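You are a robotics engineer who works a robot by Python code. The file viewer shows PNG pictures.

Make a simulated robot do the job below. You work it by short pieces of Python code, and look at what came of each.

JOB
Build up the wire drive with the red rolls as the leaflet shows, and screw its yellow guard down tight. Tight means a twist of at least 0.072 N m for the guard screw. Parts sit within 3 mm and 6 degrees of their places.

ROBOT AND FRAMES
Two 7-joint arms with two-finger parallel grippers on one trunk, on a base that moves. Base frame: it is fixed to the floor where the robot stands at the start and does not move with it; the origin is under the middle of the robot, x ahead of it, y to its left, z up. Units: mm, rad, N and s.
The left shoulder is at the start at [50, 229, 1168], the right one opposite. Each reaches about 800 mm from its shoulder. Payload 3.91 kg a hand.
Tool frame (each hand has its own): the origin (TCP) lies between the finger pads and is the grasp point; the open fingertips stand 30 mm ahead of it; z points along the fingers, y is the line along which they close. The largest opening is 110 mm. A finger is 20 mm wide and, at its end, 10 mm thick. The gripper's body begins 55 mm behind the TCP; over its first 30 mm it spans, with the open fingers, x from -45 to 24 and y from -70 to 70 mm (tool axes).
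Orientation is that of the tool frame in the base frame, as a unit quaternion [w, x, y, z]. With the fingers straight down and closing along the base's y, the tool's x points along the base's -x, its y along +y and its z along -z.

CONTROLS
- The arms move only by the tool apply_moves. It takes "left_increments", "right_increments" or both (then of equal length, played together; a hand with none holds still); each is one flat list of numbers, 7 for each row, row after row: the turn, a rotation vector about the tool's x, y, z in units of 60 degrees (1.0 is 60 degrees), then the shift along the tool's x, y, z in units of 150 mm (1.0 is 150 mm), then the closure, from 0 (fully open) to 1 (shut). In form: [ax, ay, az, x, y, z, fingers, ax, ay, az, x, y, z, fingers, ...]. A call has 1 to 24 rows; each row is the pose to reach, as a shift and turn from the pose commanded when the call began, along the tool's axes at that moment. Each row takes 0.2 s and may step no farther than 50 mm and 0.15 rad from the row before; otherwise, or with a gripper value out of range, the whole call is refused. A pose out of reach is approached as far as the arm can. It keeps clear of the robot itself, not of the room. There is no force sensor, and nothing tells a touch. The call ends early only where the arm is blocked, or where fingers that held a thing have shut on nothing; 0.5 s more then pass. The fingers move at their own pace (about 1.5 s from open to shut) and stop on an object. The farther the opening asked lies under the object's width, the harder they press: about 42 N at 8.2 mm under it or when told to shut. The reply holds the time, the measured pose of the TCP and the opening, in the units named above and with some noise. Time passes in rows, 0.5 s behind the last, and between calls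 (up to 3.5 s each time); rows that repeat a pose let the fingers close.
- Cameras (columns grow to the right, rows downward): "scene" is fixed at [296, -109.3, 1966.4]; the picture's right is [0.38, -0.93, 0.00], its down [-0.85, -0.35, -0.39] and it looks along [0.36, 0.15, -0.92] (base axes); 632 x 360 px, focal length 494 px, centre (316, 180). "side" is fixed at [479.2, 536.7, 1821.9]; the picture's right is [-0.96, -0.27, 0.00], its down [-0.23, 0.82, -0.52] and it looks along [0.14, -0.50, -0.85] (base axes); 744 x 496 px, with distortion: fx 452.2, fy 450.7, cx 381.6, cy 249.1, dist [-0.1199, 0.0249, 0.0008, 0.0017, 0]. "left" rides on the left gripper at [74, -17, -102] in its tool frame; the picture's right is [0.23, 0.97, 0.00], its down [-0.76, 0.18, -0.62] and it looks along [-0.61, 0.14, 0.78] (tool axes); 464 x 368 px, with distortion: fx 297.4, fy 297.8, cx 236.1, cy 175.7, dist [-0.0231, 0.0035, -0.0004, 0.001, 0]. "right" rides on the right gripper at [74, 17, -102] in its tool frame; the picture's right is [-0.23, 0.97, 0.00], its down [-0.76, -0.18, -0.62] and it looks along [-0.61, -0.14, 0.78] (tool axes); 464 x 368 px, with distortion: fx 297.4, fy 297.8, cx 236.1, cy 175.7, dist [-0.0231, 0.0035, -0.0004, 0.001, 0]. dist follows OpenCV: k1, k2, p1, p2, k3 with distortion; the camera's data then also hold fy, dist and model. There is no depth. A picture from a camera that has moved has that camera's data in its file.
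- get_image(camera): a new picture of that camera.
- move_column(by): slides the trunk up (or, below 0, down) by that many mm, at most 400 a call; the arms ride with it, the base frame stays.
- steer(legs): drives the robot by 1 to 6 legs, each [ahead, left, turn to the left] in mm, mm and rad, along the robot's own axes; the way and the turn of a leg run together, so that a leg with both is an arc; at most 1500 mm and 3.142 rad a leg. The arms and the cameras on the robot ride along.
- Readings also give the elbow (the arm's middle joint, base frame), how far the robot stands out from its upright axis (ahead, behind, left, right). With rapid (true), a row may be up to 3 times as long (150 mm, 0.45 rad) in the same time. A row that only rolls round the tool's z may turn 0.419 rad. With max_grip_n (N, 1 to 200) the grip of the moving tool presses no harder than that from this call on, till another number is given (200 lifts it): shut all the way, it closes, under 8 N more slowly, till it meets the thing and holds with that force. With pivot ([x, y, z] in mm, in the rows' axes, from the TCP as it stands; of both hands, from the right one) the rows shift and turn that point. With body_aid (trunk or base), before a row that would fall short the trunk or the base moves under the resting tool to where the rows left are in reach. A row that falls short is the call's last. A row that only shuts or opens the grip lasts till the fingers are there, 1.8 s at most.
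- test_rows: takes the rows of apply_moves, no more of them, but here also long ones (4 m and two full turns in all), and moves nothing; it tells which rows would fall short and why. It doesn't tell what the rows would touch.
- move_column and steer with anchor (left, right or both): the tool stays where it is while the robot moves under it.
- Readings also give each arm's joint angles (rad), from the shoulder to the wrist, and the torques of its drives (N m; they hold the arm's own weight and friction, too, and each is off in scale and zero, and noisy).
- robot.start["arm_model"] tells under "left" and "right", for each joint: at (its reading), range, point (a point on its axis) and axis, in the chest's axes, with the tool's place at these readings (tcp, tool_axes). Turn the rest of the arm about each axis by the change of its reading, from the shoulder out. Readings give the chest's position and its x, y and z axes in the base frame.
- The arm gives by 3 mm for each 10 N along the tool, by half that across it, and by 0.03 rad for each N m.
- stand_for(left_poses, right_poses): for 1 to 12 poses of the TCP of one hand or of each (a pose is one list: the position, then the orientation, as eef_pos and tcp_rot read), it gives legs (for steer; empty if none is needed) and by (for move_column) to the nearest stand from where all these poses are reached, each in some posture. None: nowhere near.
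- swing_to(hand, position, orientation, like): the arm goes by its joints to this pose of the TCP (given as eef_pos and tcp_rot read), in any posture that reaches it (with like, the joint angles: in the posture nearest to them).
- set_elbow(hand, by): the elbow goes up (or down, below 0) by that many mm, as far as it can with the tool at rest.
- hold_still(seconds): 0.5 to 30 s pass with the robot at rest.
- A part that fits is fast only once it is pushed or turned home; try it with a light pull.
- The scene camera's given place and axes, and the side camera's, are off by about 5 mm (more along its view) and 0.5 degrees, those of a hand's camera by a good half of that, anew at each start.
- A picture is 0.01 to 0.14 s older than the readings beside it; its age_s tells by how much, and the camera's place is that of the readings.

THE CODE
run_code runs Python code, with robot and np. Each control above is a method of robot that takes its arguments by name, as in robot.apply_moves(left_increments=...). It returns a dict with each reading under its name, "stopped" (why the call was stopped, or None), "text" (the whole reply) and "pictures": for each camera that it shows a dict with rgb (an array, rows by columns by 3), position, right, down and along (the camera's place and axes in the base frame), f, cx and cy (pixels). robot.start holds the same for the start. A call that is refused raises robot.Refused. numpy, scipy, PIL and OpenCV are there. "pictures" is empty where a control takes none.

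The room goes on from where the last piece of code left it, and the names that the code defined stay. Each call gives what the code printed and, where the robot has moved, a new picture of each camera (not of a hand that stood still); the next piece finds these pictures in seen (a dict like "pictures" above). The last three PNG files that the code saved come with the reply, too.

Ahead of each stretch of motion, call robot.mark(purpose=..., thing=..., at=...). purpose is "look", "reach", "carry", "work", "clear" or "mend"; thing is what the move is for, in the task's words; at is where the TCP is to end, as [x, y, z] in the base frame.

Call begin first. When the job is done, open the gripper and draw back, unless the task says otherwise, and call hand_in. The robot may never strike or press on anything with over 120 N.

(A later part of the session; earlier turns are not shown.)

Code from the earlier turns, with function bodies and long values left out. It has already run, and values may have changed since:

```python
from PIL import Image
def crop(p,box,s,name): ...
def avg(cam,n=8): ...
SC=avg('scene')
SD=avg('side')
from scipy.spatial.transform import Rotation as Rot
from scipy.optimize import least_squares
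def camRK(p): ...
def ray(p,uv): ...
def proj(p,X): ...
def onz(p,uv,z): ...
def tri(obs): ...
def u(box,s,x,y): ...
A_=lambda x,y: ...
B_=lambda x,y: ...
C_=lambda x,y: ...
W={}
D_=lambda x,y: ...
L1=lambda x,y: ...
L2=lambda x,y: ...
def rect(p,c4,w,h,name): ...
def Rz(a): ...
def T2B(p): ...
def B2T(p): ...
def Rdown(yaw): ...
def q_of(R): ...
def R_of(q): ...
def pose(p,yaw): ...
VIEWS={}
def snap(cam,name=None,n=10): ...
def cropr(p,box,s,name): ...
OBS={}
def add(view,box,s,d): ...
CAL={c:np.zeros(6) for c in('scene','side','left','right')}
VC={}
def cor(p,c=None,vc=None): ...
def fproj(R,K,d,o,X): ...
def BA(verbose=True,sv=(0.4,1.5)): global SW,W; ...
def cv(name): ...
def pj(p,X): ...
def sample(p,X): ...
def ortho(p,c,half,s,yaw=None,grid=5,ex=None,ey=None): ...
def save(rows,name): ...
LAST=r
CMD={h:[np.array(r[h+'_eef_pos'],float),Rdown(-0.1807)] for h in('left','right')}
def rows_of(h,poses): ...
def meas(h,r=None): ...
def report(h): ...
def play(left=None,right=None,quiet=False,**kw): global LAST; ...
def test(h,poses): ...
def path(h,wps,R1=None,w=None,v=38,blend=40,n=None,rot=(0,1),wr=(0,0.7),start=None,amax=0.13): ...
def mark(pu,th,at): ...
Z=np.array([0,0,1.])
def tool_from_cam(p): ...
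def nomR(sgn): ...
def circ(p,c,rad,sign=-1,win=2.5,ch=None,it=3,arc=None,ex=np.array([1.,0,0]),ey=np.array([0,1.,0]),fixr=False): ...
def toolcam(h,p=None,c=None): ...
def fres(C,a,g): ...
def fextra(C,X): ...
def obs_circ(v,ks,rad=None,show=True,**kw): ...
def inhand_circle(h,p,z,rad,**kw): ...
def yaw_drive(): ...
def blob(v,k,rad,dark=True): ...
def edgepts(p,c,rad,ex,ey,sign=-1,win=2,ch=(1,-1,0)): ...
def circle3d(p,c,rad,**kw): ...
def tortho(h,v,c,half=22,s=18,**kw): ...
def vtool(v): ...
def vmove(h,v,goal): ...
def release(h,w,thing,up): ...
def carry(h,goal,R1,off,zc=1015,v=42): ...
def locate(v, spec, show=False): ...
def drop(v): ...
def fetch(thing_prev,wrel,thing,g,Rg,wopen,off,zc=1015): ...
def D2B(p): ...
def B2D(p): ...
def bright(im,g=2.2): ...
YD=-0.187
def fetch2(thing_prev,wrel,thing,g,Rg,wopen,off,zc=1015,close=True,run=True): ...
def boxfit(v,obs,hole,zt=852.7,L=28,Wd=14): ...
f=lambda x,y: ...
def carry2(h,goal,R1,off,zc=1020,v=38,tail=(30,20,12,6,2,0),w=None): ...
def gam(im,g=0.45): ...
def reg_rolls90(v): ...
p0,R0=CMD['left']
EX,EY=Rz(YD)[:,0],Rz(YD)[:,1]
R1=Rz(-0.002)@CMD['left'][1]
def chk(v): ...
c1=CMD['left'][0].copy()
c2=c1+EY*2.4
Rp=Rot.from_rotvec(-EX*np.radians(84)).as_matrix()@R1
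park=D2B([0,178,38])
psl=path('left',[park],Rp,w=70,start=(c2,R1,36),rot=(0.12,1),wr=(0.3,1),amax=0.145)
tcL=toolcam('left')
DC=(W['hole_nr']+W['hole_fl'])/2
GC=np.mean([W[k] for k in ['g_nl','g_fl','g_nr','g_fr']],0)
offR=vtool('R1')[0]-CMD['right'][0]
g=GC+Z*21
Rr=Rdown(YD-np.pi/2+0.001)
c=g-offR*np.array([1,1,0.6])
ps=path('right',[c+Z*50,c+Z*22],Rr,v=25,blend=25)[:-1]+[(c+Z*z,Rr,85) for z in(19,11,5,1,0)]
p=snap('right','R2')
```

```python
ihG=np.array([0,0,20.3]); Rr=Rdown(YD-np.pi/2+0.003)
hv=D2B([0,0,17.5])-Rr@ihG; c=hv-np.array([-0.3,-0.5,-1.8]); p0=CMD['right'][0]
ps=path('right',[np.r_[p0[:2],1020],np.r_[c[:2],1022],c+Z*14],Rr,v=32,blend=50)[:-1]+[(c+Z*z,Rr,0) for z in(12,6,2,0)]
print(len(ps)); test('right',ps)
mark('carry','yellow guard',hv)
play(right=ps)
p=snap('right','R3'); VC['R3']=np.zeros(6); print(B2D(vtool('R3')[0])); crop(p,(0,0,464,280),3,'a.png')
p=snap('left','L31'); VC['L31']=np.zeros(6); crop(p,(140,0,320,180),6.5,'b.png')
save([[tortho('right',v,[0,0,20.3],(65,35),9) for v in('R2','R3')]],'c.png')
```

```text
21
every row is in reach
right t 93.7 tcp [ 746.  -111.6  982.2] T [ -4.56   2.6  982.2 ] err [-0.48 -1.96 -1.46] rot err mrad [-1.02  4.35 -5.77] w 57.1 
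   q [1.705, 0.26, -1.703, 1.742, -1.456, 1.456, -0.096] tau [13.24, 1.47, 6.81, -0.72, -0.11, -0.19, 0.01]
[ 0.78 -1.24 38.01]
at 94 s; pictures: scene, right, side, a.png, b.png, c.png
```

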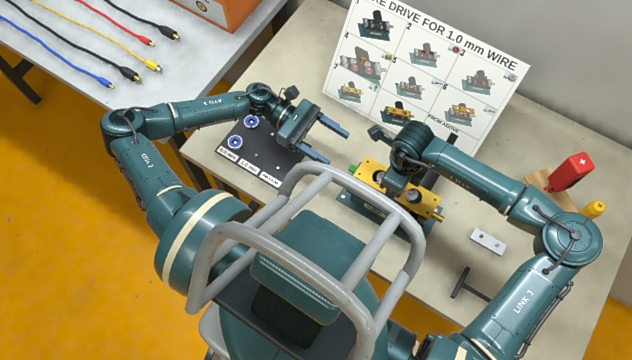

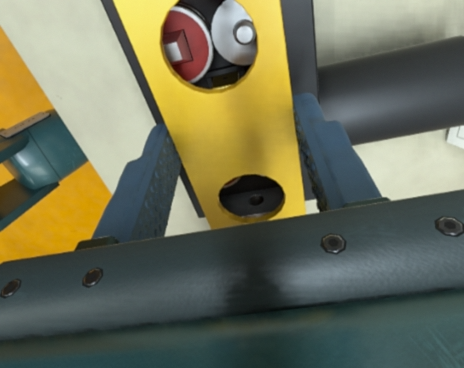

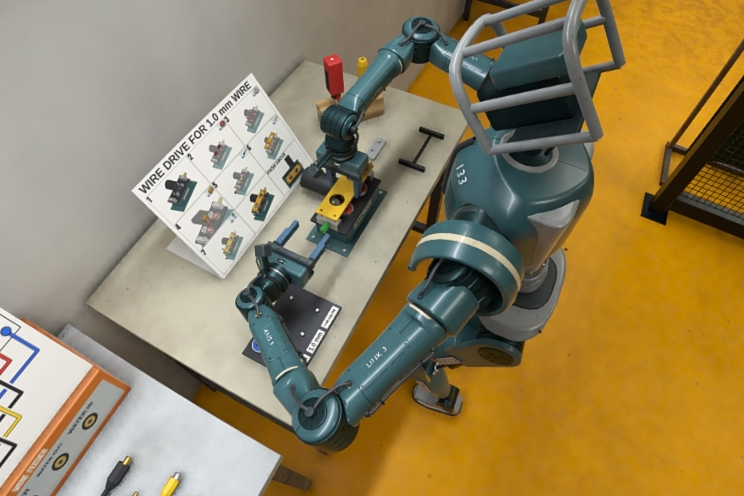

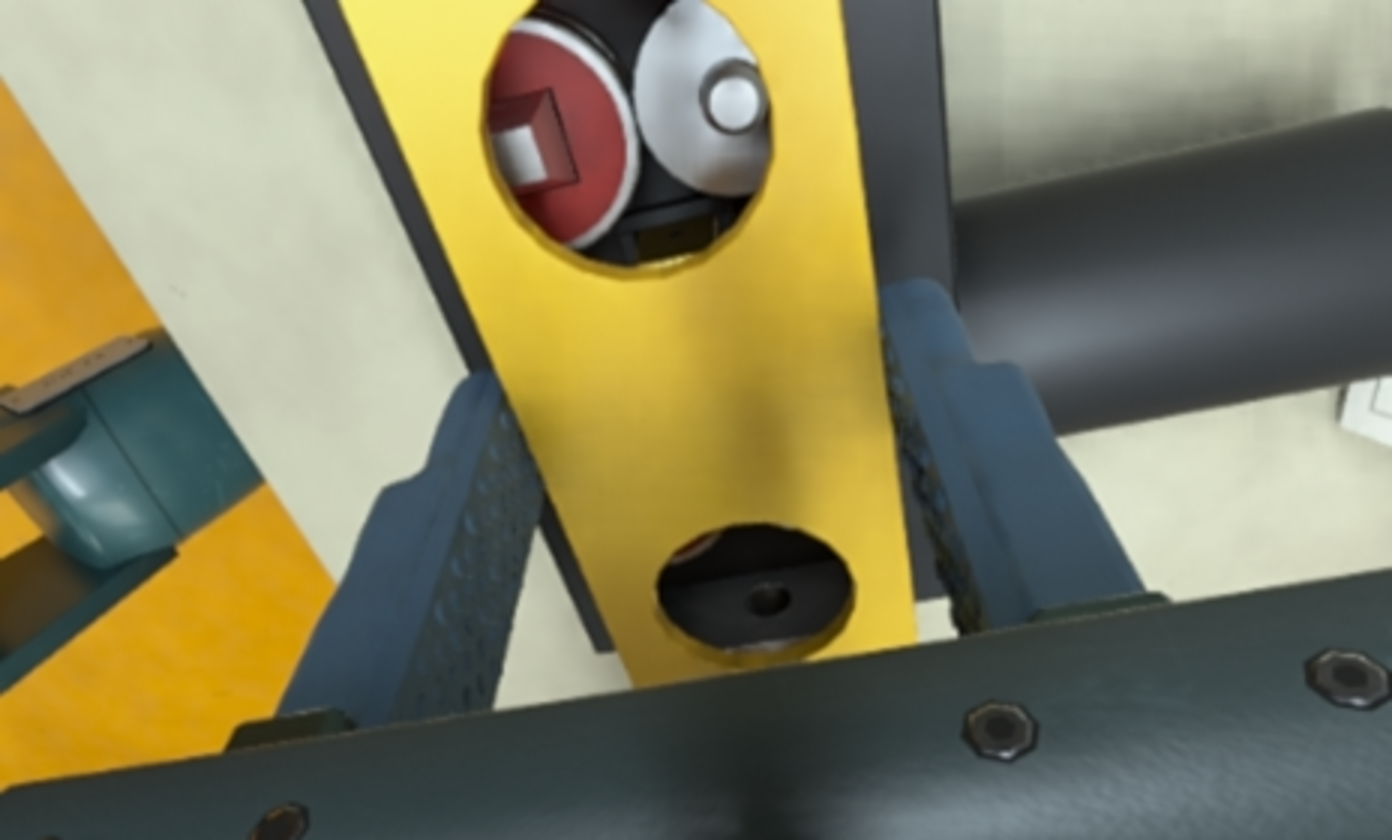

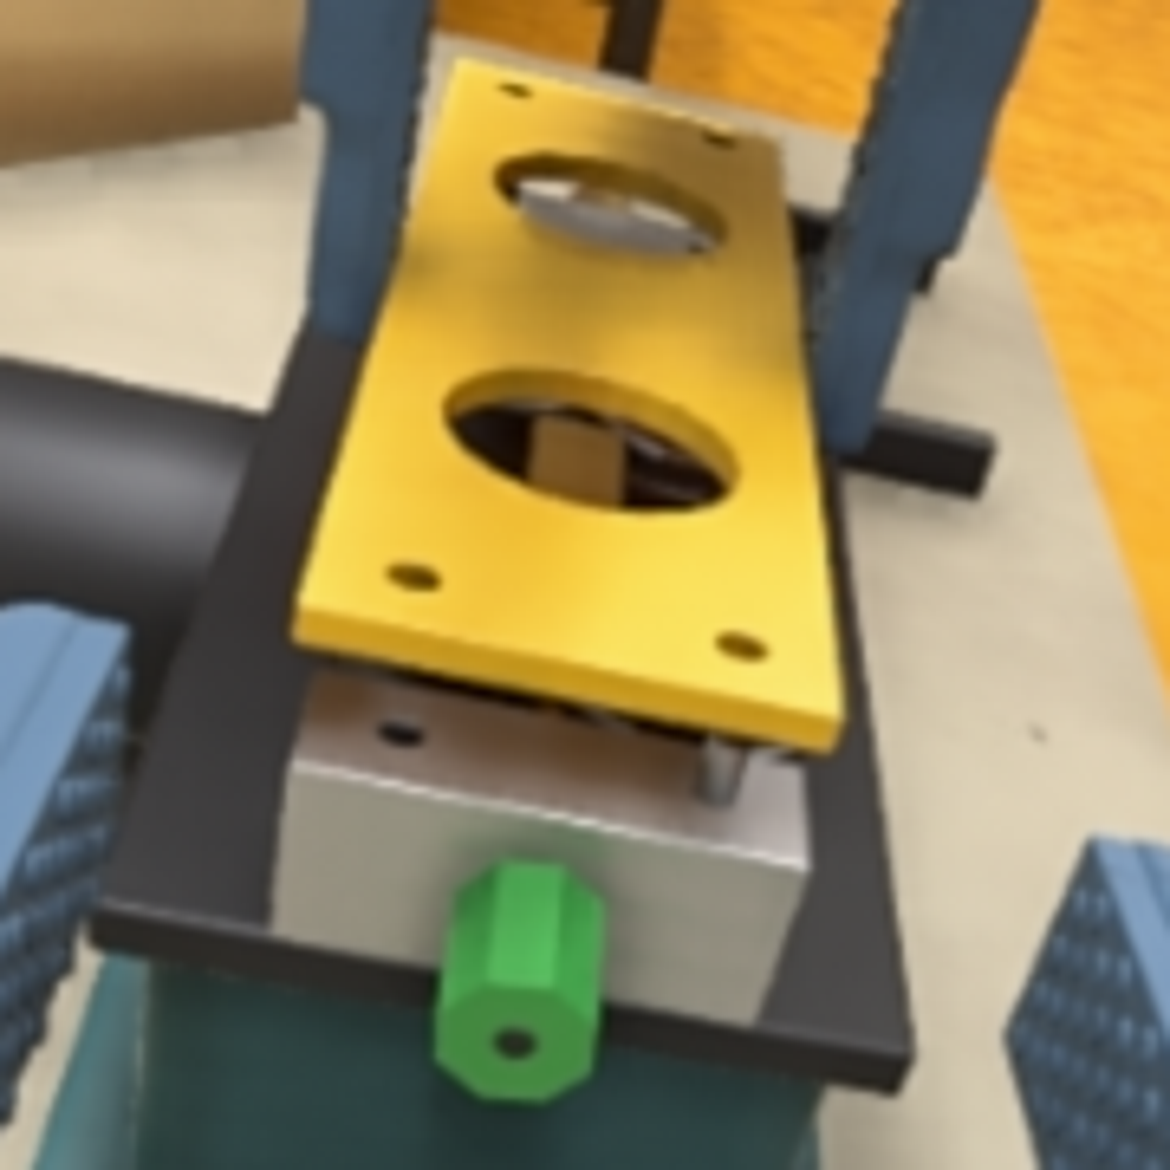

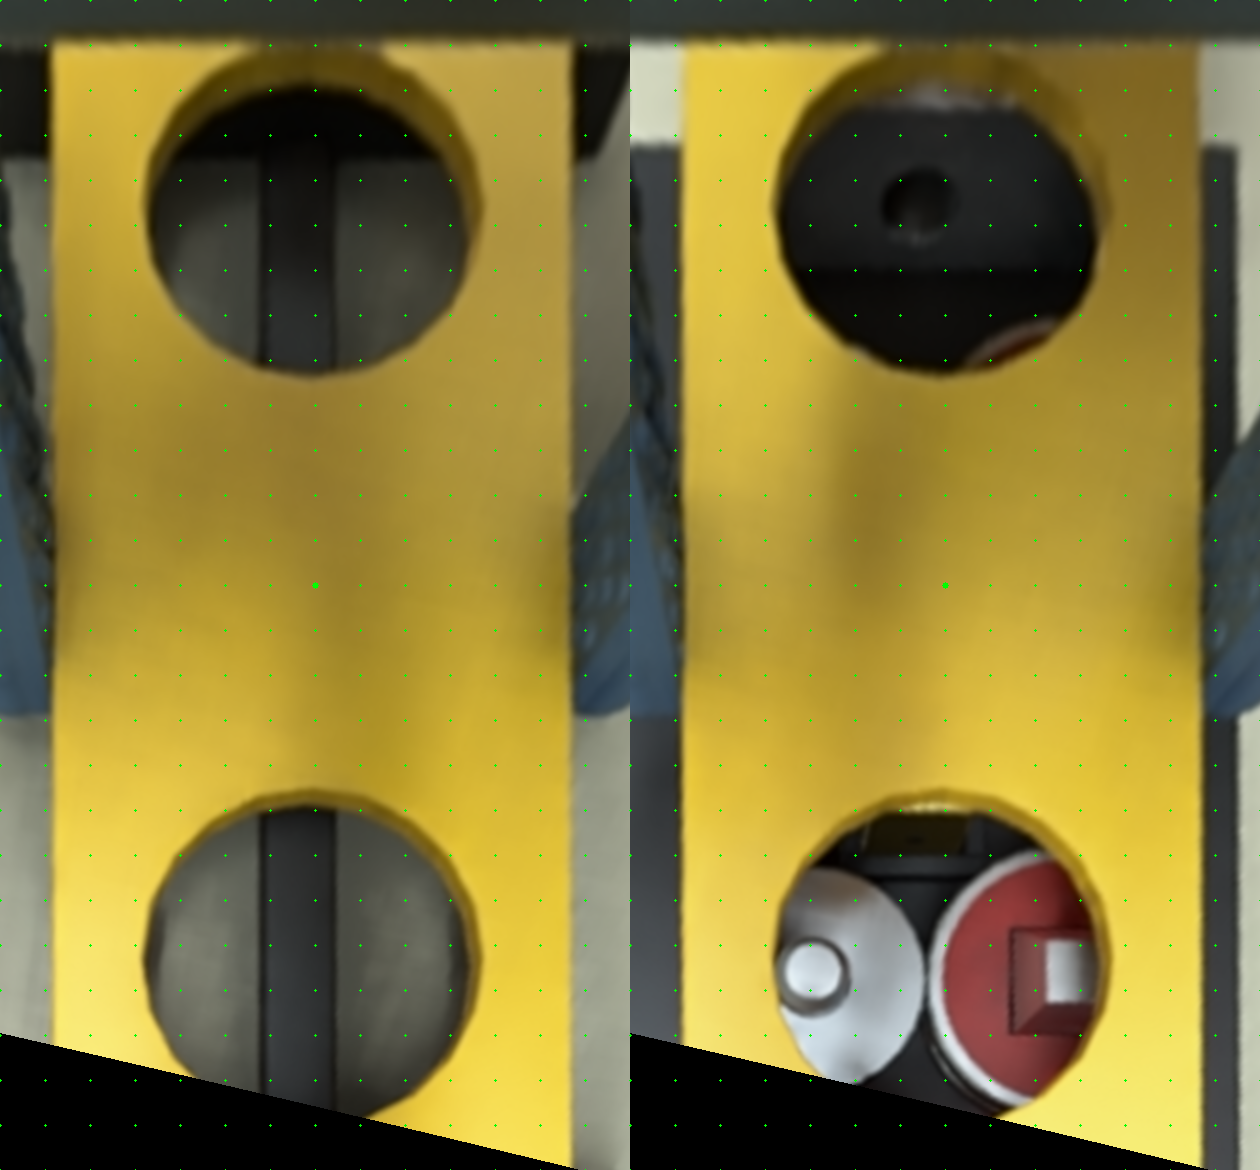

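```python
def gray(p): 
    g=np.asarray(p['rgb']).astype(np.float32).mean(-1); return g
def track(pa,pb,uv,hw=6,guess=None):
    from scipy.ndimage import map_coordinates, spline_filter
    A=spline_filter(gray(pa));B=spline_filter(gray(pb)); yy,xx=np.mgrid[-hw:hw+1,-hw:hw+1]
    def pt(I,c):
        t=map_coordinates(I,[yy+c[1],xx+c[0]],order=3,prefilter=False,mode='nearest').ravel(); t=t-t.mean(); return t/np.linalg.norm(t)
    ta=pt(A,uv); g=np.array(uv if guess is None else guess,float)
    best=max(((pt(B,g+[i,j])@ta,i,j) for i in range(-3,4) for j in range(-3,4)))
    s=least_squares(lambda x:pt(B,x)-ta,g+best[1:],diff_step=1e-4); return s.x,1-s.cost
STAT=[W['blkL_no'],W['top_nl'],W['top_fl'],D2B([0,115,-13.7]),W['bolt_nl'],D2B([46,103,-86])]
def regL(v,base='L30',pts=None,show=True):
    pb=cv(base); pts=STAT if pts is None else pts; X=[];U=[]
    for P3 in pts:
        a=pj(pb,P3)[0]; b,q=track(VIEWS[base],VIEWS[v],a)
        if show: print('   trk',(b-a).round(2),round(q,3),end=';')
        if q>0.93: X.append(P3);U.append(b)
    q=dict(pb); q['rgb']=VIEWS[v]['rgb']
    s=least_squares(lambda x:np.r_[((pj(cor(q,x),X)-U)/0.12).ravel(),x/np.array([.7,.7,.7,2,2,2])],np.zeros(6),loss='soft_l1')
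    if show: print('\n   reg',s.x)
    return cor(q,s.x)
PL31=regL('L31')
W['prs_l']=D2B([15.2,35.9,-7.7])
obs_circ('R3',['roll_l'],rad=16.42,ch=[1,-1,0],arc=np.arange(-70,50,2.),fixr=True); obs_circ('R3',['prs_l'],rad=15.07,arc=np.arange(95,255,2.),fixr=True)
add('R3',(0,0),3,dict(top_nr=(597,654)))
pt,Rt=locate('R3',[]); print(B2D(pt))
GH={'fl':[18,85,0],'nl':[-18,85,0],'fr':[18,-85,0],'nr':[-18,-85,0],'wl':[0,41.8,0],'wr':[0,-41.8,0],'cfl':[28.8,95,0],'cnl':[-28.8,95,0]}
f=lambda x,y:u((140,0),6.5,x,y)
go=[(PL31,'fl',f(414,577)),(PL31,'nl',f(742,647)),(PL31,'fr',f(515,91)),(PL31,'nr',f(718,139))]
tcR=toolcam('right',VIEWS['R3'])
for k,x0 in(('wl',41.5),('wr',-42)):
    c,r_,e,n=circ(tcR,[x0,0.3,20.3],18.5,sign=1,ch=[1,1,-2],win=1.5,arc=np.arange(-88,89,2.)); print(c,r_,e,n); go.append((cv('R3'),k,pj(tcR,c)[0]))
def gfit(go,z0):
    s=least_squares(lambda x:np.concatenate([pj(p,D2B(x[:3]+Rot.from_rotvec(x[3:]/1000).apply(GH[k])))[0]-uv for p,k,uv in go]),[0,0,z0,0,0,0])
    print('guard',s.x,'sd',0.25*np.sqrt(np.diag(np.linalg.inv(s.jac.T@s.jac))),s.fun); return s.x
xg=gfit(go,17.5)
save([[gam(ortho(cv('R3'),D2B([0,0,-24]),(60,100),6.5,yaw=YD,grid=10),0.7)]],'a.png')
```

```text
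trk [-0.07  0.74] 0.985;   trk [-0.12  0.42] 0.998;   trk [-0.06  0.18] 0.979;   trk [-0.07  0.24] 0.989;   trk [-0.21  0.22] 0.994;   trk [-0.05  0.09] 0.995;
   reg [ 0.06 -0.25 -0.22  0.07 -0.16  1.87]
R3 roll_l [734.   -70.24 936.22] [-0.49  1.27  0.  ] 16.42 0.05 60
R3 prs_l [767.38 -76.73 936.36] [-0.41  0.96  0.  ] 15.07 0.05 71
view R3 corr [ 0.64  0.45  0.45  1.21 -1.91  0.83] tool [ 747.21 -112.55  982.08] tool-cmd [ 0.73 -2.91 -1.58] rot [   -5.32     2.11 -1755.94]
[ 1.46 -2.18 38.02]
[41.67  0.49 20.3 ] 18.532734116774574 0.06303790909948503 51
[-41.31   0.37  20.3 ] 17.908291331740546 0.15645802731851433 89
guard [ 1.76 -2.29 17.65  1.84  5.19  1.82] sd [0.07 0.11 0.12 1.24 6.06 1.11] [-0.39  0.09 -0.   -0.03 -0.3   0.03  0.18  0.38 -0.33 -0.04  0.2   0.39]
at 94 s; pictures: a.png
```

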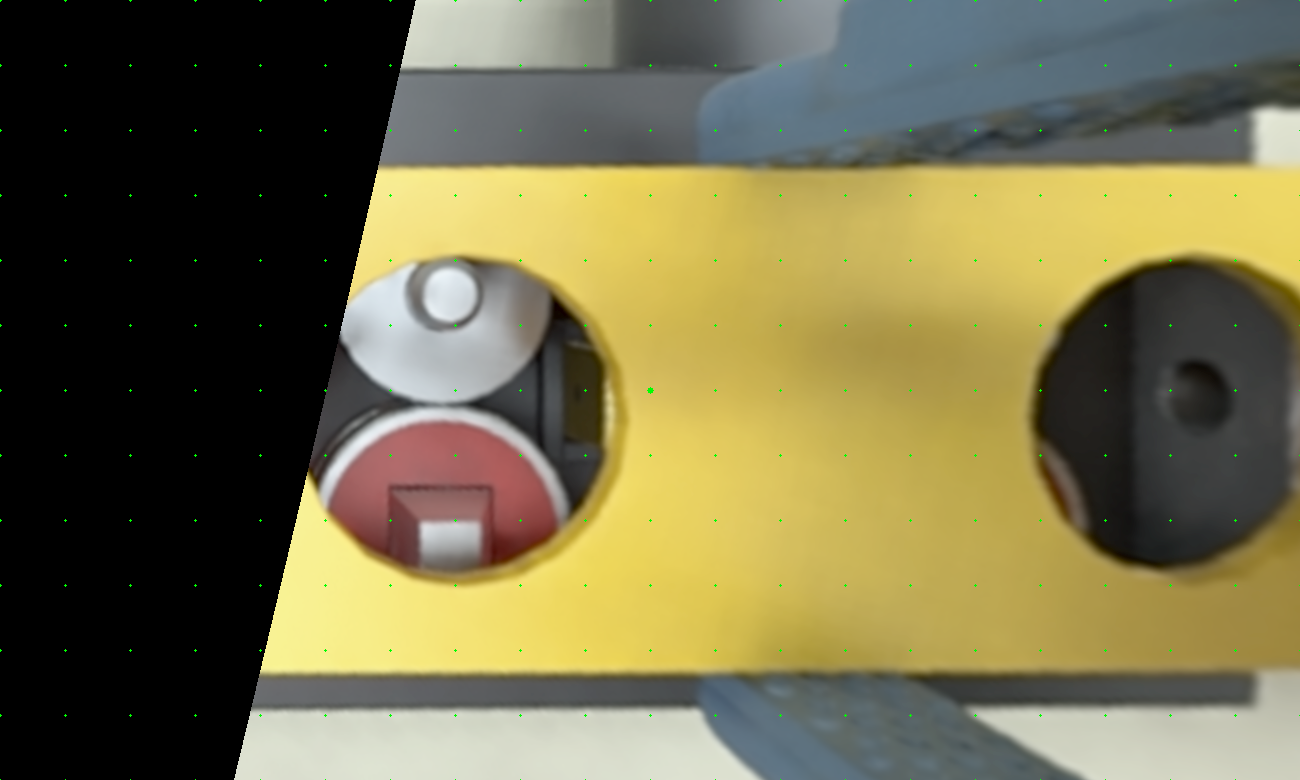

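```python
Rr=Rz(-0.0015)@CMD['right'][1]; c=CMD['right'][0]+Rz(YD)@np.array([-1.7,2.25,-3.8])
mark('carry','yellow guard',D2B([0,0,24.3]))
play(right=[(c,Rr,0)])
def gmeasure(vl,vr,z0):
    snap('left',vl); snap('right',vr); VC[vr]=VC['R3'].copy(); PLx=regL(vl,show=False)
    obs_circ(vr,['roll_l'],rad=16.42,ch=[1,-1,0],arc=np.arange(-60,45,2.),fixr=True,show=False); obs_circ(vr,['prs_l'],rad=15.07,arc=np.arange(105,235,2.),fixr=True,show=False)
    pt,Rt=locate(vr,[]); g2=[]
    for p,k,uv in go:
        if k[0]=='w': g2.append((cv(vr),k,uv))
        else:
            b,q=track(VIEWS['L31'],VIEWS[vl],np.array(uv),hw=5 if k[1]=='l' else 3,guess=pj(PLx,D2B(np.array(GH[k])+[0,0,z0]))[0]); print(k,round(q,3),end=' ')
            if q>0.85: g2.append((PLx,k,b))
    return gfit(g2,z0)
xg=gmeasure('L32','R4',13.8)
crop(VIEWS['L32'],(140,0,320,180),6.5,'b.png')
```

```text
right t 94.2 tcp [ 745.4 -107.9  979.6] T [ -5.84   6.12 979.6 ] err [ 0.18 -0.79 -0.26] rot err mrad [-1.02  4.35 -4.27] w 57.1 
   q [1.7, 0.253, -1.707, 1.742, -1.461, 1.45, -0.089] tau [12.92, 0.58, 6.62, -1.07, -0.1, -0.19, -0.01]
view R4 corr [-0.57  0.65  0.65  1.36  0.11  1.65] tool [ 745.67 -110.07  977.13] tool-cmd [ 0.44 -2.96 -2.73] rot [   -7.81     1.38 -1760.2 ]
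fl 0.993 nl 0.998 fr 0.988 nr 0.992 guard [ 0.02  0.3  14.04  3.3   6.37 -0.74] sd [0.07 0.11 0.13 1.26 6.16 1.11] [-0.42  0.12 -0.04  0.03 -0.1   0.47  0.23  0.76 -0.52 -0.31  0.69  1.17]
at 94 s; pictures: scene, right, side, b.png
```

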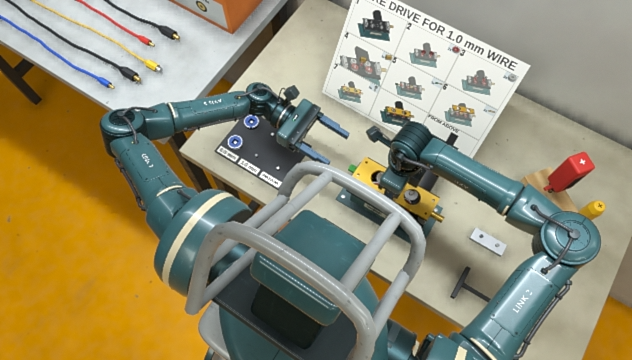

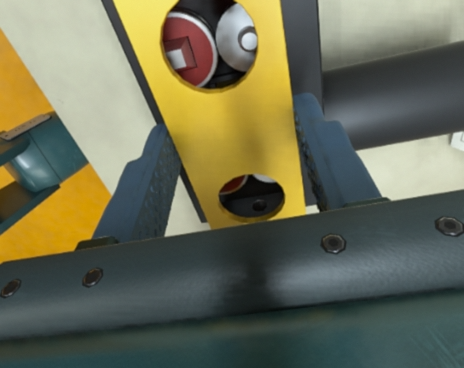

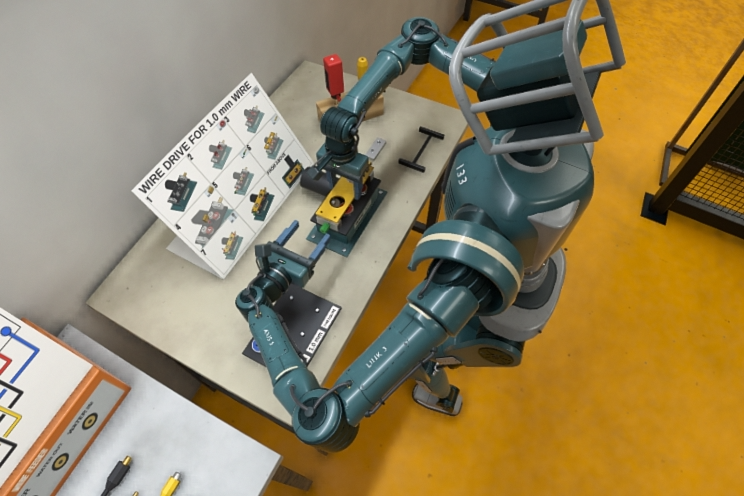

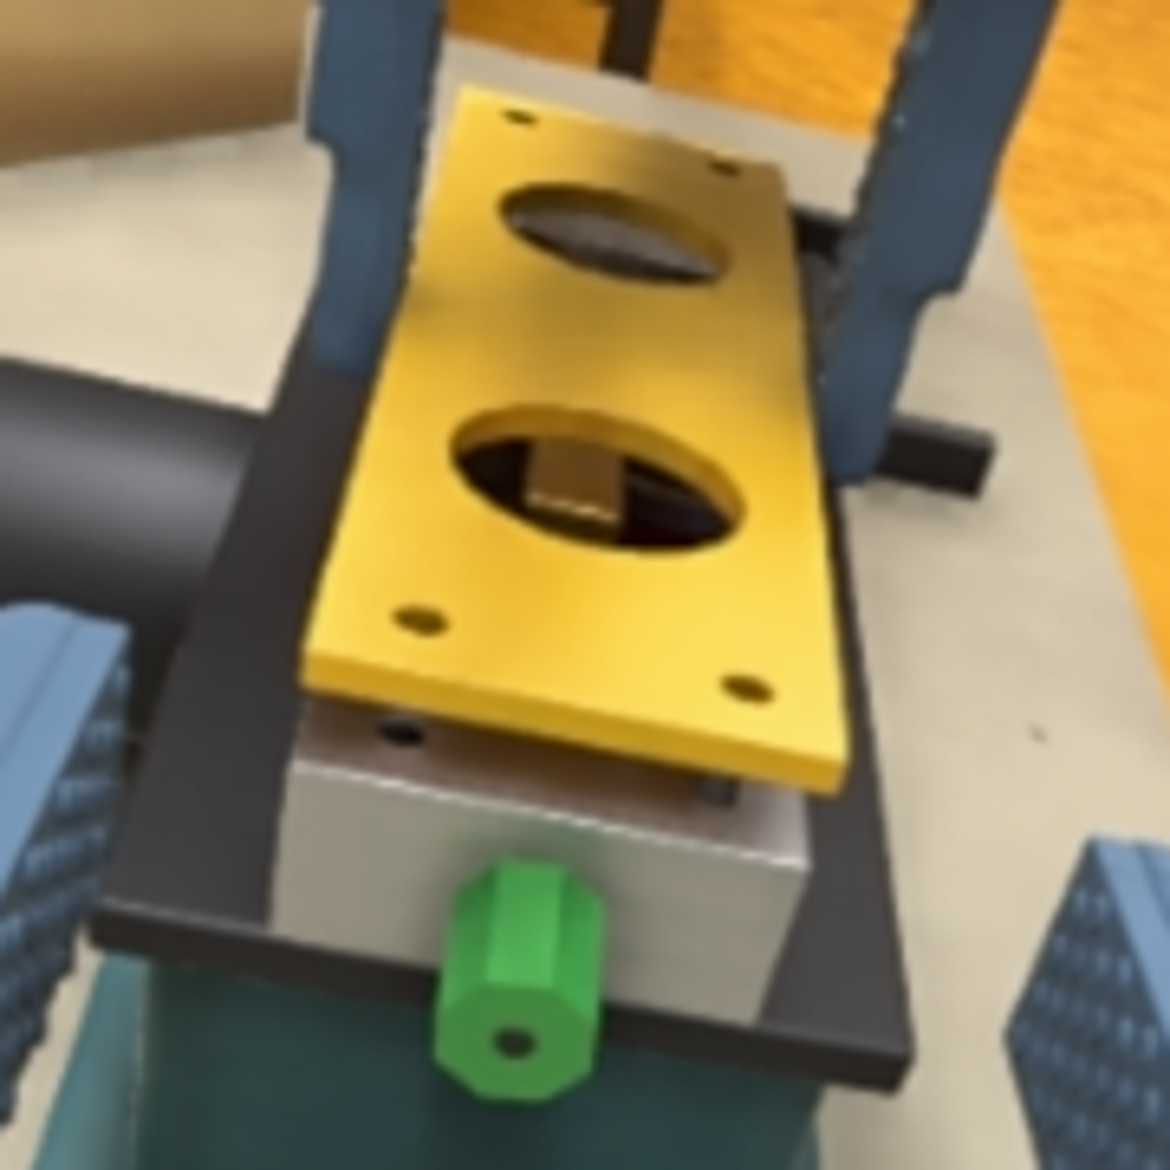

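```python
c0=CMD['right'][0]-EY*0.1
play(right=[(c0-Z*z,Rr,0) for z in(1.5,3,5,7.5,9.5,10.6)])
p=snap('left','L33'); crop(p,(140,0,320,180),6.5,'b.png')
p=snap('right','R5'); VC['R5']=np.zeros(6); print(B2D(vtool('R5')[0]))
save([[tortho('right',v,[0,0,20.3],(65,35),7) for v in('R3','R5')]],'c.png')
```

```text
right t 95.6 tcp [ 746.2 -109.1  970.5] T [ -4.83   5.09 970.5 ] err [ 0.99 -1.89  1.24] rot err mrad [-1.02  4.35 -4.27] w 57.1 
   q [1.684, 0.251, -1.719, 1.742, -1.478, 1.436, -0.087] tau [11.51, 0.4, 5.48, -0.68, -0.18, -0.17, -0.05]
[-1.25  0.21 25.28]
at 96 s; pictures: scene, right, side, b.png, c.png
```

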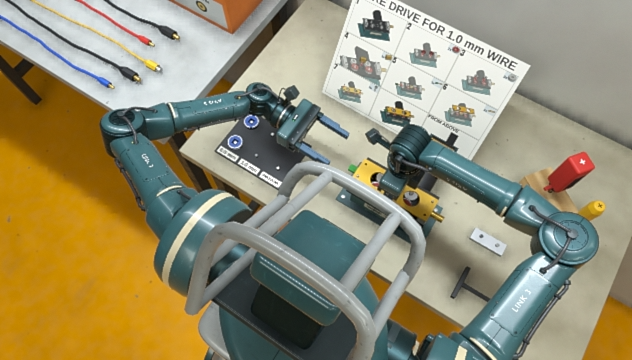

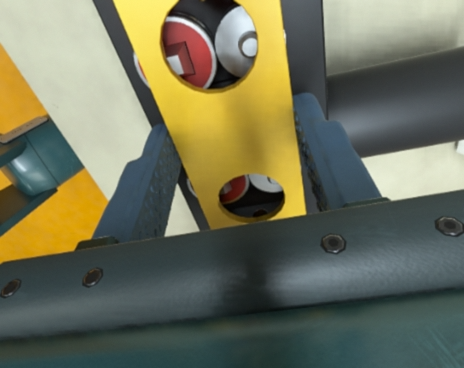

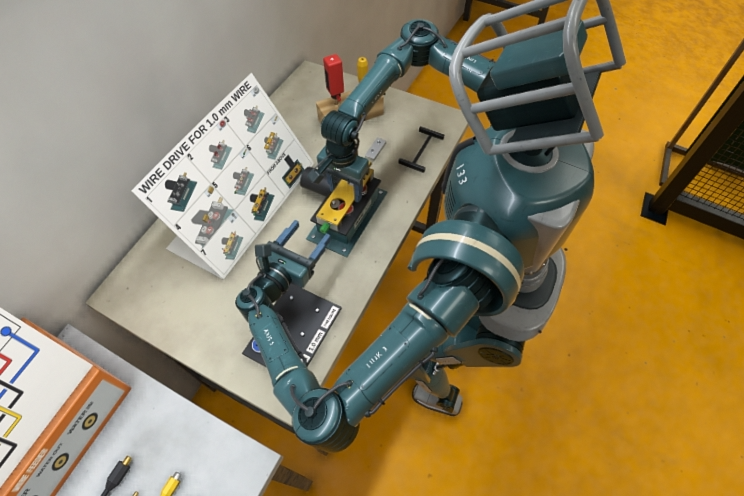

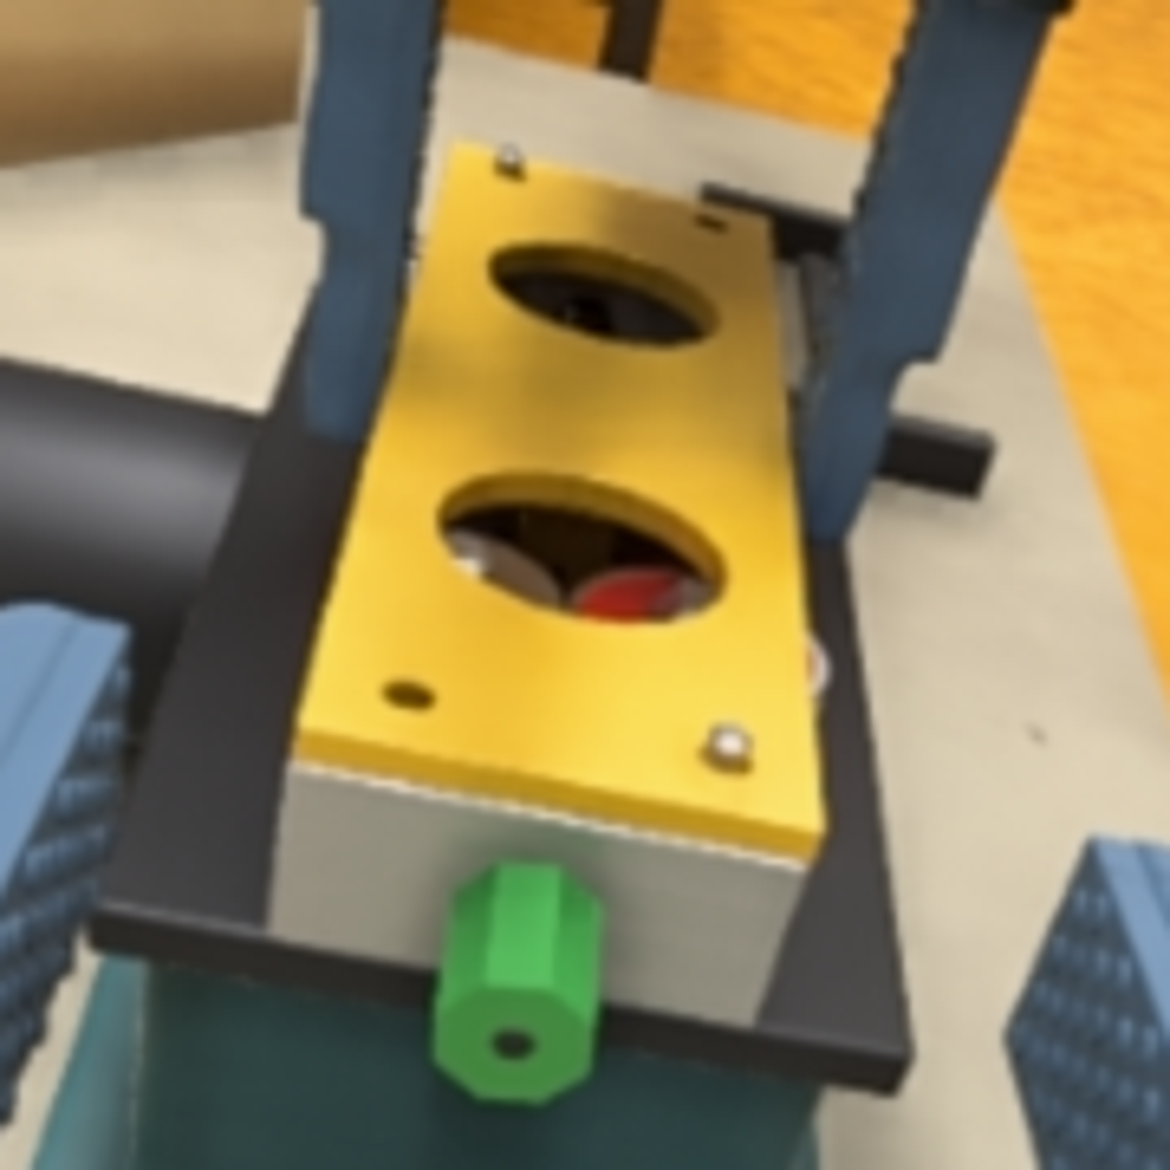

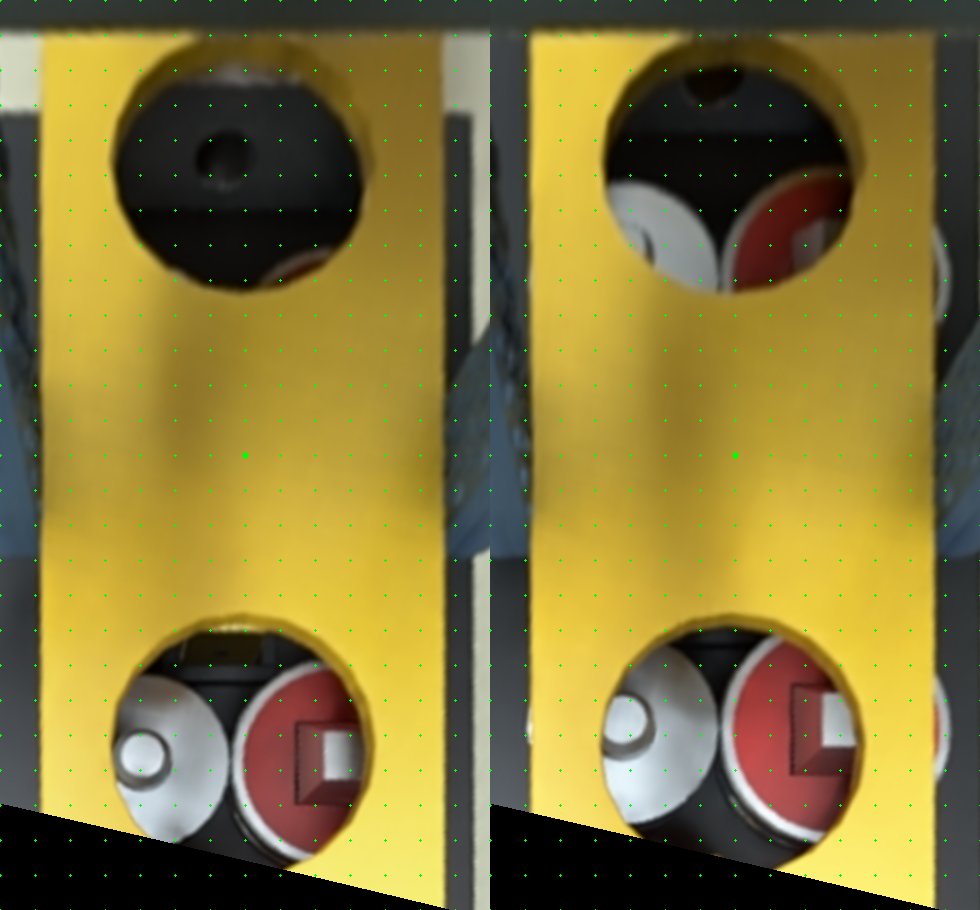

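```python
for k in['red_top','red_hole','yel_top','yel_hole']: print(k,W[k],B2D(W[k]),SW[k])
a=np.array(Image.fromarray(SC['rgb'].astype(np.uint8)).crop((535,145,615,235)).resize((800,900),Image.LANCZOS))
b=np.array(Image.fromarray(SD['rgb'].astype(np.uint8)).crop((315,48,377,118)).resize((797,900),Image.LANCZOS))
save([[a,b]],'a.png')
save([[ortho(cv(v),W[k],45,6,yaw=YD,grid=10) for v in('SC','SD')] for k in('red_top','yel_top')],'b.png')
cropr(R0,(150,200,205,245),20,'c.png')
```

```text
red_top [ 885.79 -439.44 1075.21] [ 198.4  -297.61  131.15] [1.36 1.3  1.96]
red_hole [ 887.09 -442.12  918.5 ] [ 200.17 -299.99  -25.56] [1.44 1.46 2.43]
yel_top [ 820.39 -499.36 1046.54] [ 145.28 -368.64  102.48] [1.29 1.43 2.06]
yel_hole [ 822.39 -497.21  920.79] [ 146.85 -366.16  -23.27] [1.35 1.58 2.48]
Traceback (most recent call last):
  File "code63", line 7, in <module>
    cropr(R0,(150,200,205,245),20,'c.png')
    ~~~~~^^^^^^^^^^^^^^^^^^^^^^^^^^^^^^^^^
  File "code8", line 3, in cropr
    im=Image.fromarray(np.asarray(p['rgb']).astype(np.uint8)).crop(box)
                                  ~^^^^^^^
IndexError: only integers, slices (`:`), ellipsis (`...`), numpy.newaxis (`None`) and integer or boolean arrays are valid indices
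at 96 s; pictures: a.png, b.png
```

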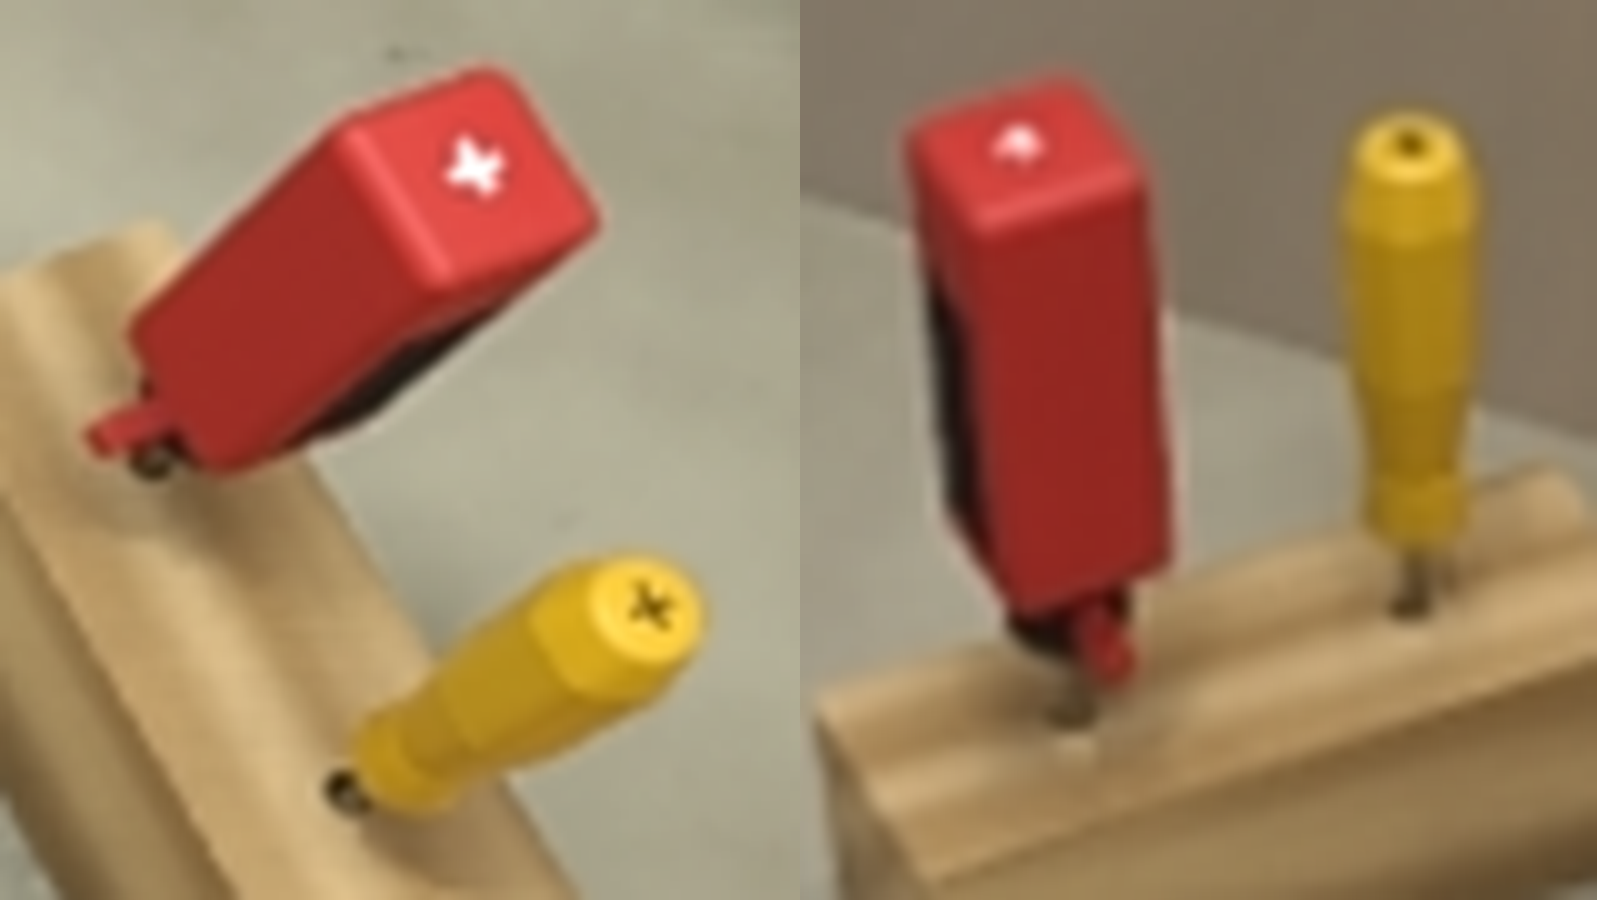

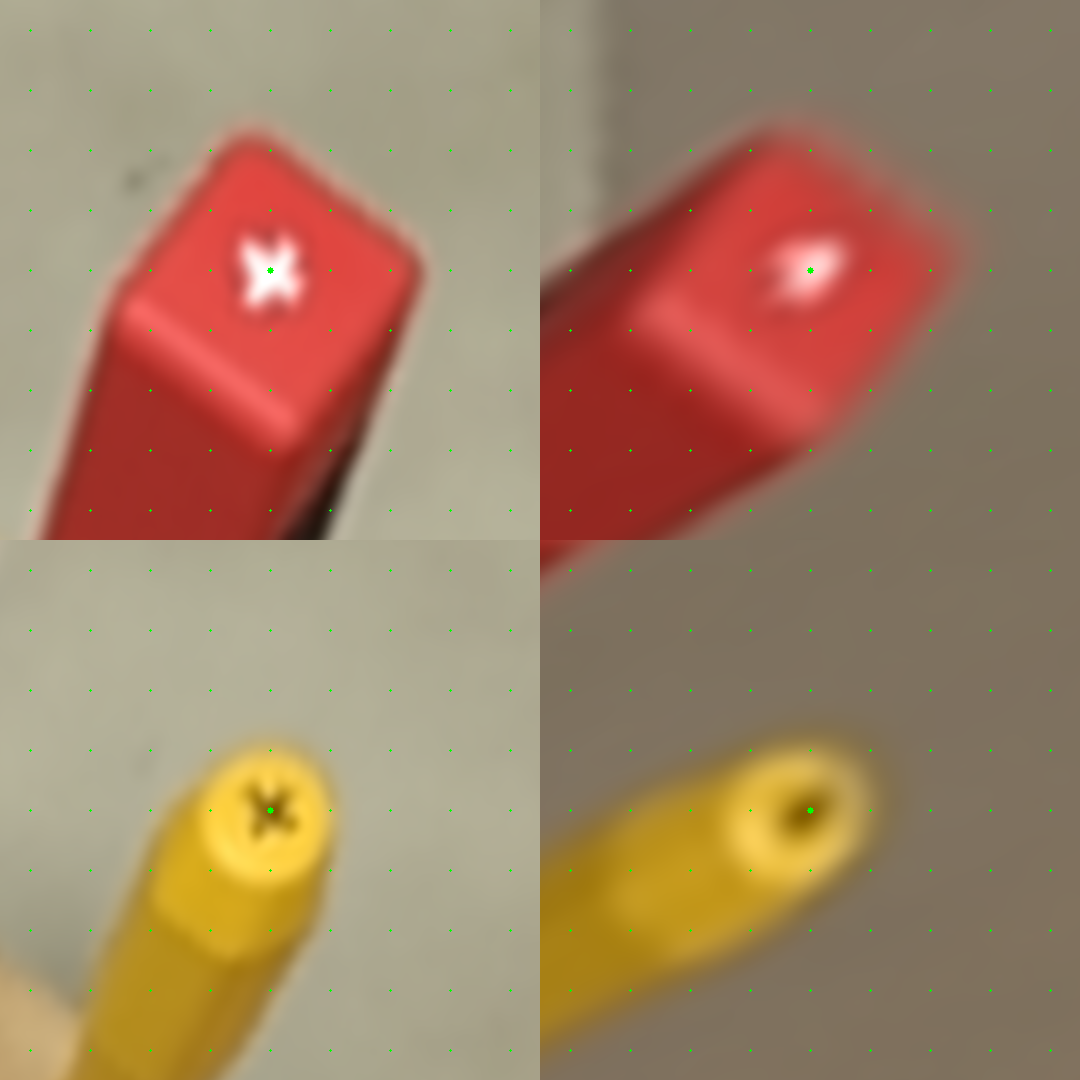

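```python
p0=CMD['right'][0]; Rd=Rdown(YD-np.radians(37))
hv=W['red_top']+Z*50
ps=path('right',[np.r_[p0[:2],1060],hv+Rz(YD)@np.array([-55,80,25]),hv+Z*22,hv],Rd,w=68,v=36,blend=50,rot=(0.1,0.9),wr=(0.3,0.6),start=(p0+Z*1,Rr,76))
print(len(ps),np.array([B2D(x[0]) for x in ps])); test('right',ps)
for nm,P3,yw in(('grip',W['red_top']-Z*45,-37),('scr',W['scr_l']+Z*165,-37),('fl',W['hole_fl']+Z*215,-37),('nr',W['hole_nr']+Z*215,-37)):
    print(nm,end=' '); test('right',[(P3,Rdown(YD+np.radians(yw)),0)])
```

```text
17 [[  -1.5     2.7    33.4 ]
 [  -1.5     2.7    47.79]
 [  -1.5     2.7    69.39]
 [   1.37   -1.67   97.47]
 [  14.45  -21.55  123.65]
 [  32.71  -49.31  137.24]
 [  51.42  -77.76  148.89]
 [  70.13 -106.21  160.54]
 [  88.85 -134.66  172.19]
 [ 107.56 -163.11  183.84]
 [ 126.39 -191.68  194.99]
 [ 145.96 -220.96  202.29]
 [ 166.12 -250.64  204.78]
 [ 182.4  -274.33  203.38]
 [ 194.36 -291.73  199.16]
 [ 198.4  -297.61  188.35]
 [ 198.4  -297.61  181.15]]
every row is in reach
grip every row is in reach
scr every row is in reach
fl every row is in reach
nr every row is in reach
at 96 s; pictures: scene, side
```

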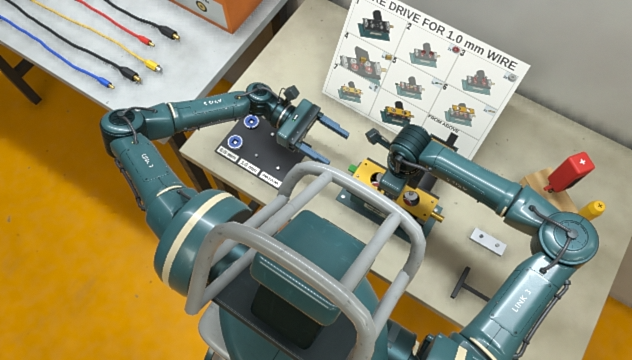

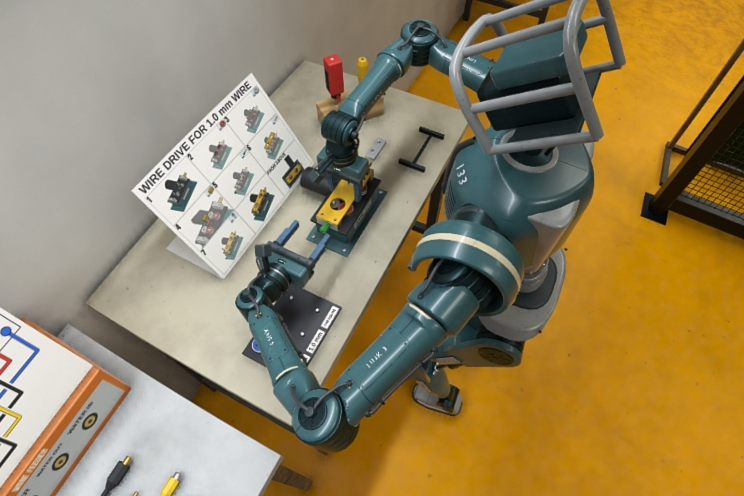

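```python
mark('clear','yellow guard',p0+Z*1)
play(right=[(p0+Z*1,Rr,0),(p0+Z*1,Rr,72)],quiet=True)
mark('reach','red screwdriver',hv)
play(right=[(a,b,72) for a,b,_ in ps],max_grip_n=200)
p=snap('right','R6'); VC['R6']=np.zeros(6); print(vtool('R6')[0]-CMD['right'][0]); crop(p,(120,0,350,200),5.5,'a.png')
pt,Rt=vtool('R6')
save([[tortho('right','R6',[0,0,pt[2]-W['red_top'][2]],30,12)]],'b.png')
p=snap('left','L34'); crop(p,(140,0,320,180),6,'c.png')
```

```text
right t 100.1 tcp [ 884.3 -441.7 1123.1] T [ 192.7  -296.04 1123.1 ] err [-1.49 -2.26 -2.11] rot err mrad [-1.02  2.64  1.2 ] w 72.3 
   q [1.827, 0.541, -1.566, 0.866, -1.492, 1.82, -2.155] tau [15.56, -0.04, 4.6, -0.55, -0.07, -0.14, 0.08]
[-0.97 -2.79 -2.3 ]
at 100 s; pictures: scene, right, side, a.png, b.png, c.png
```

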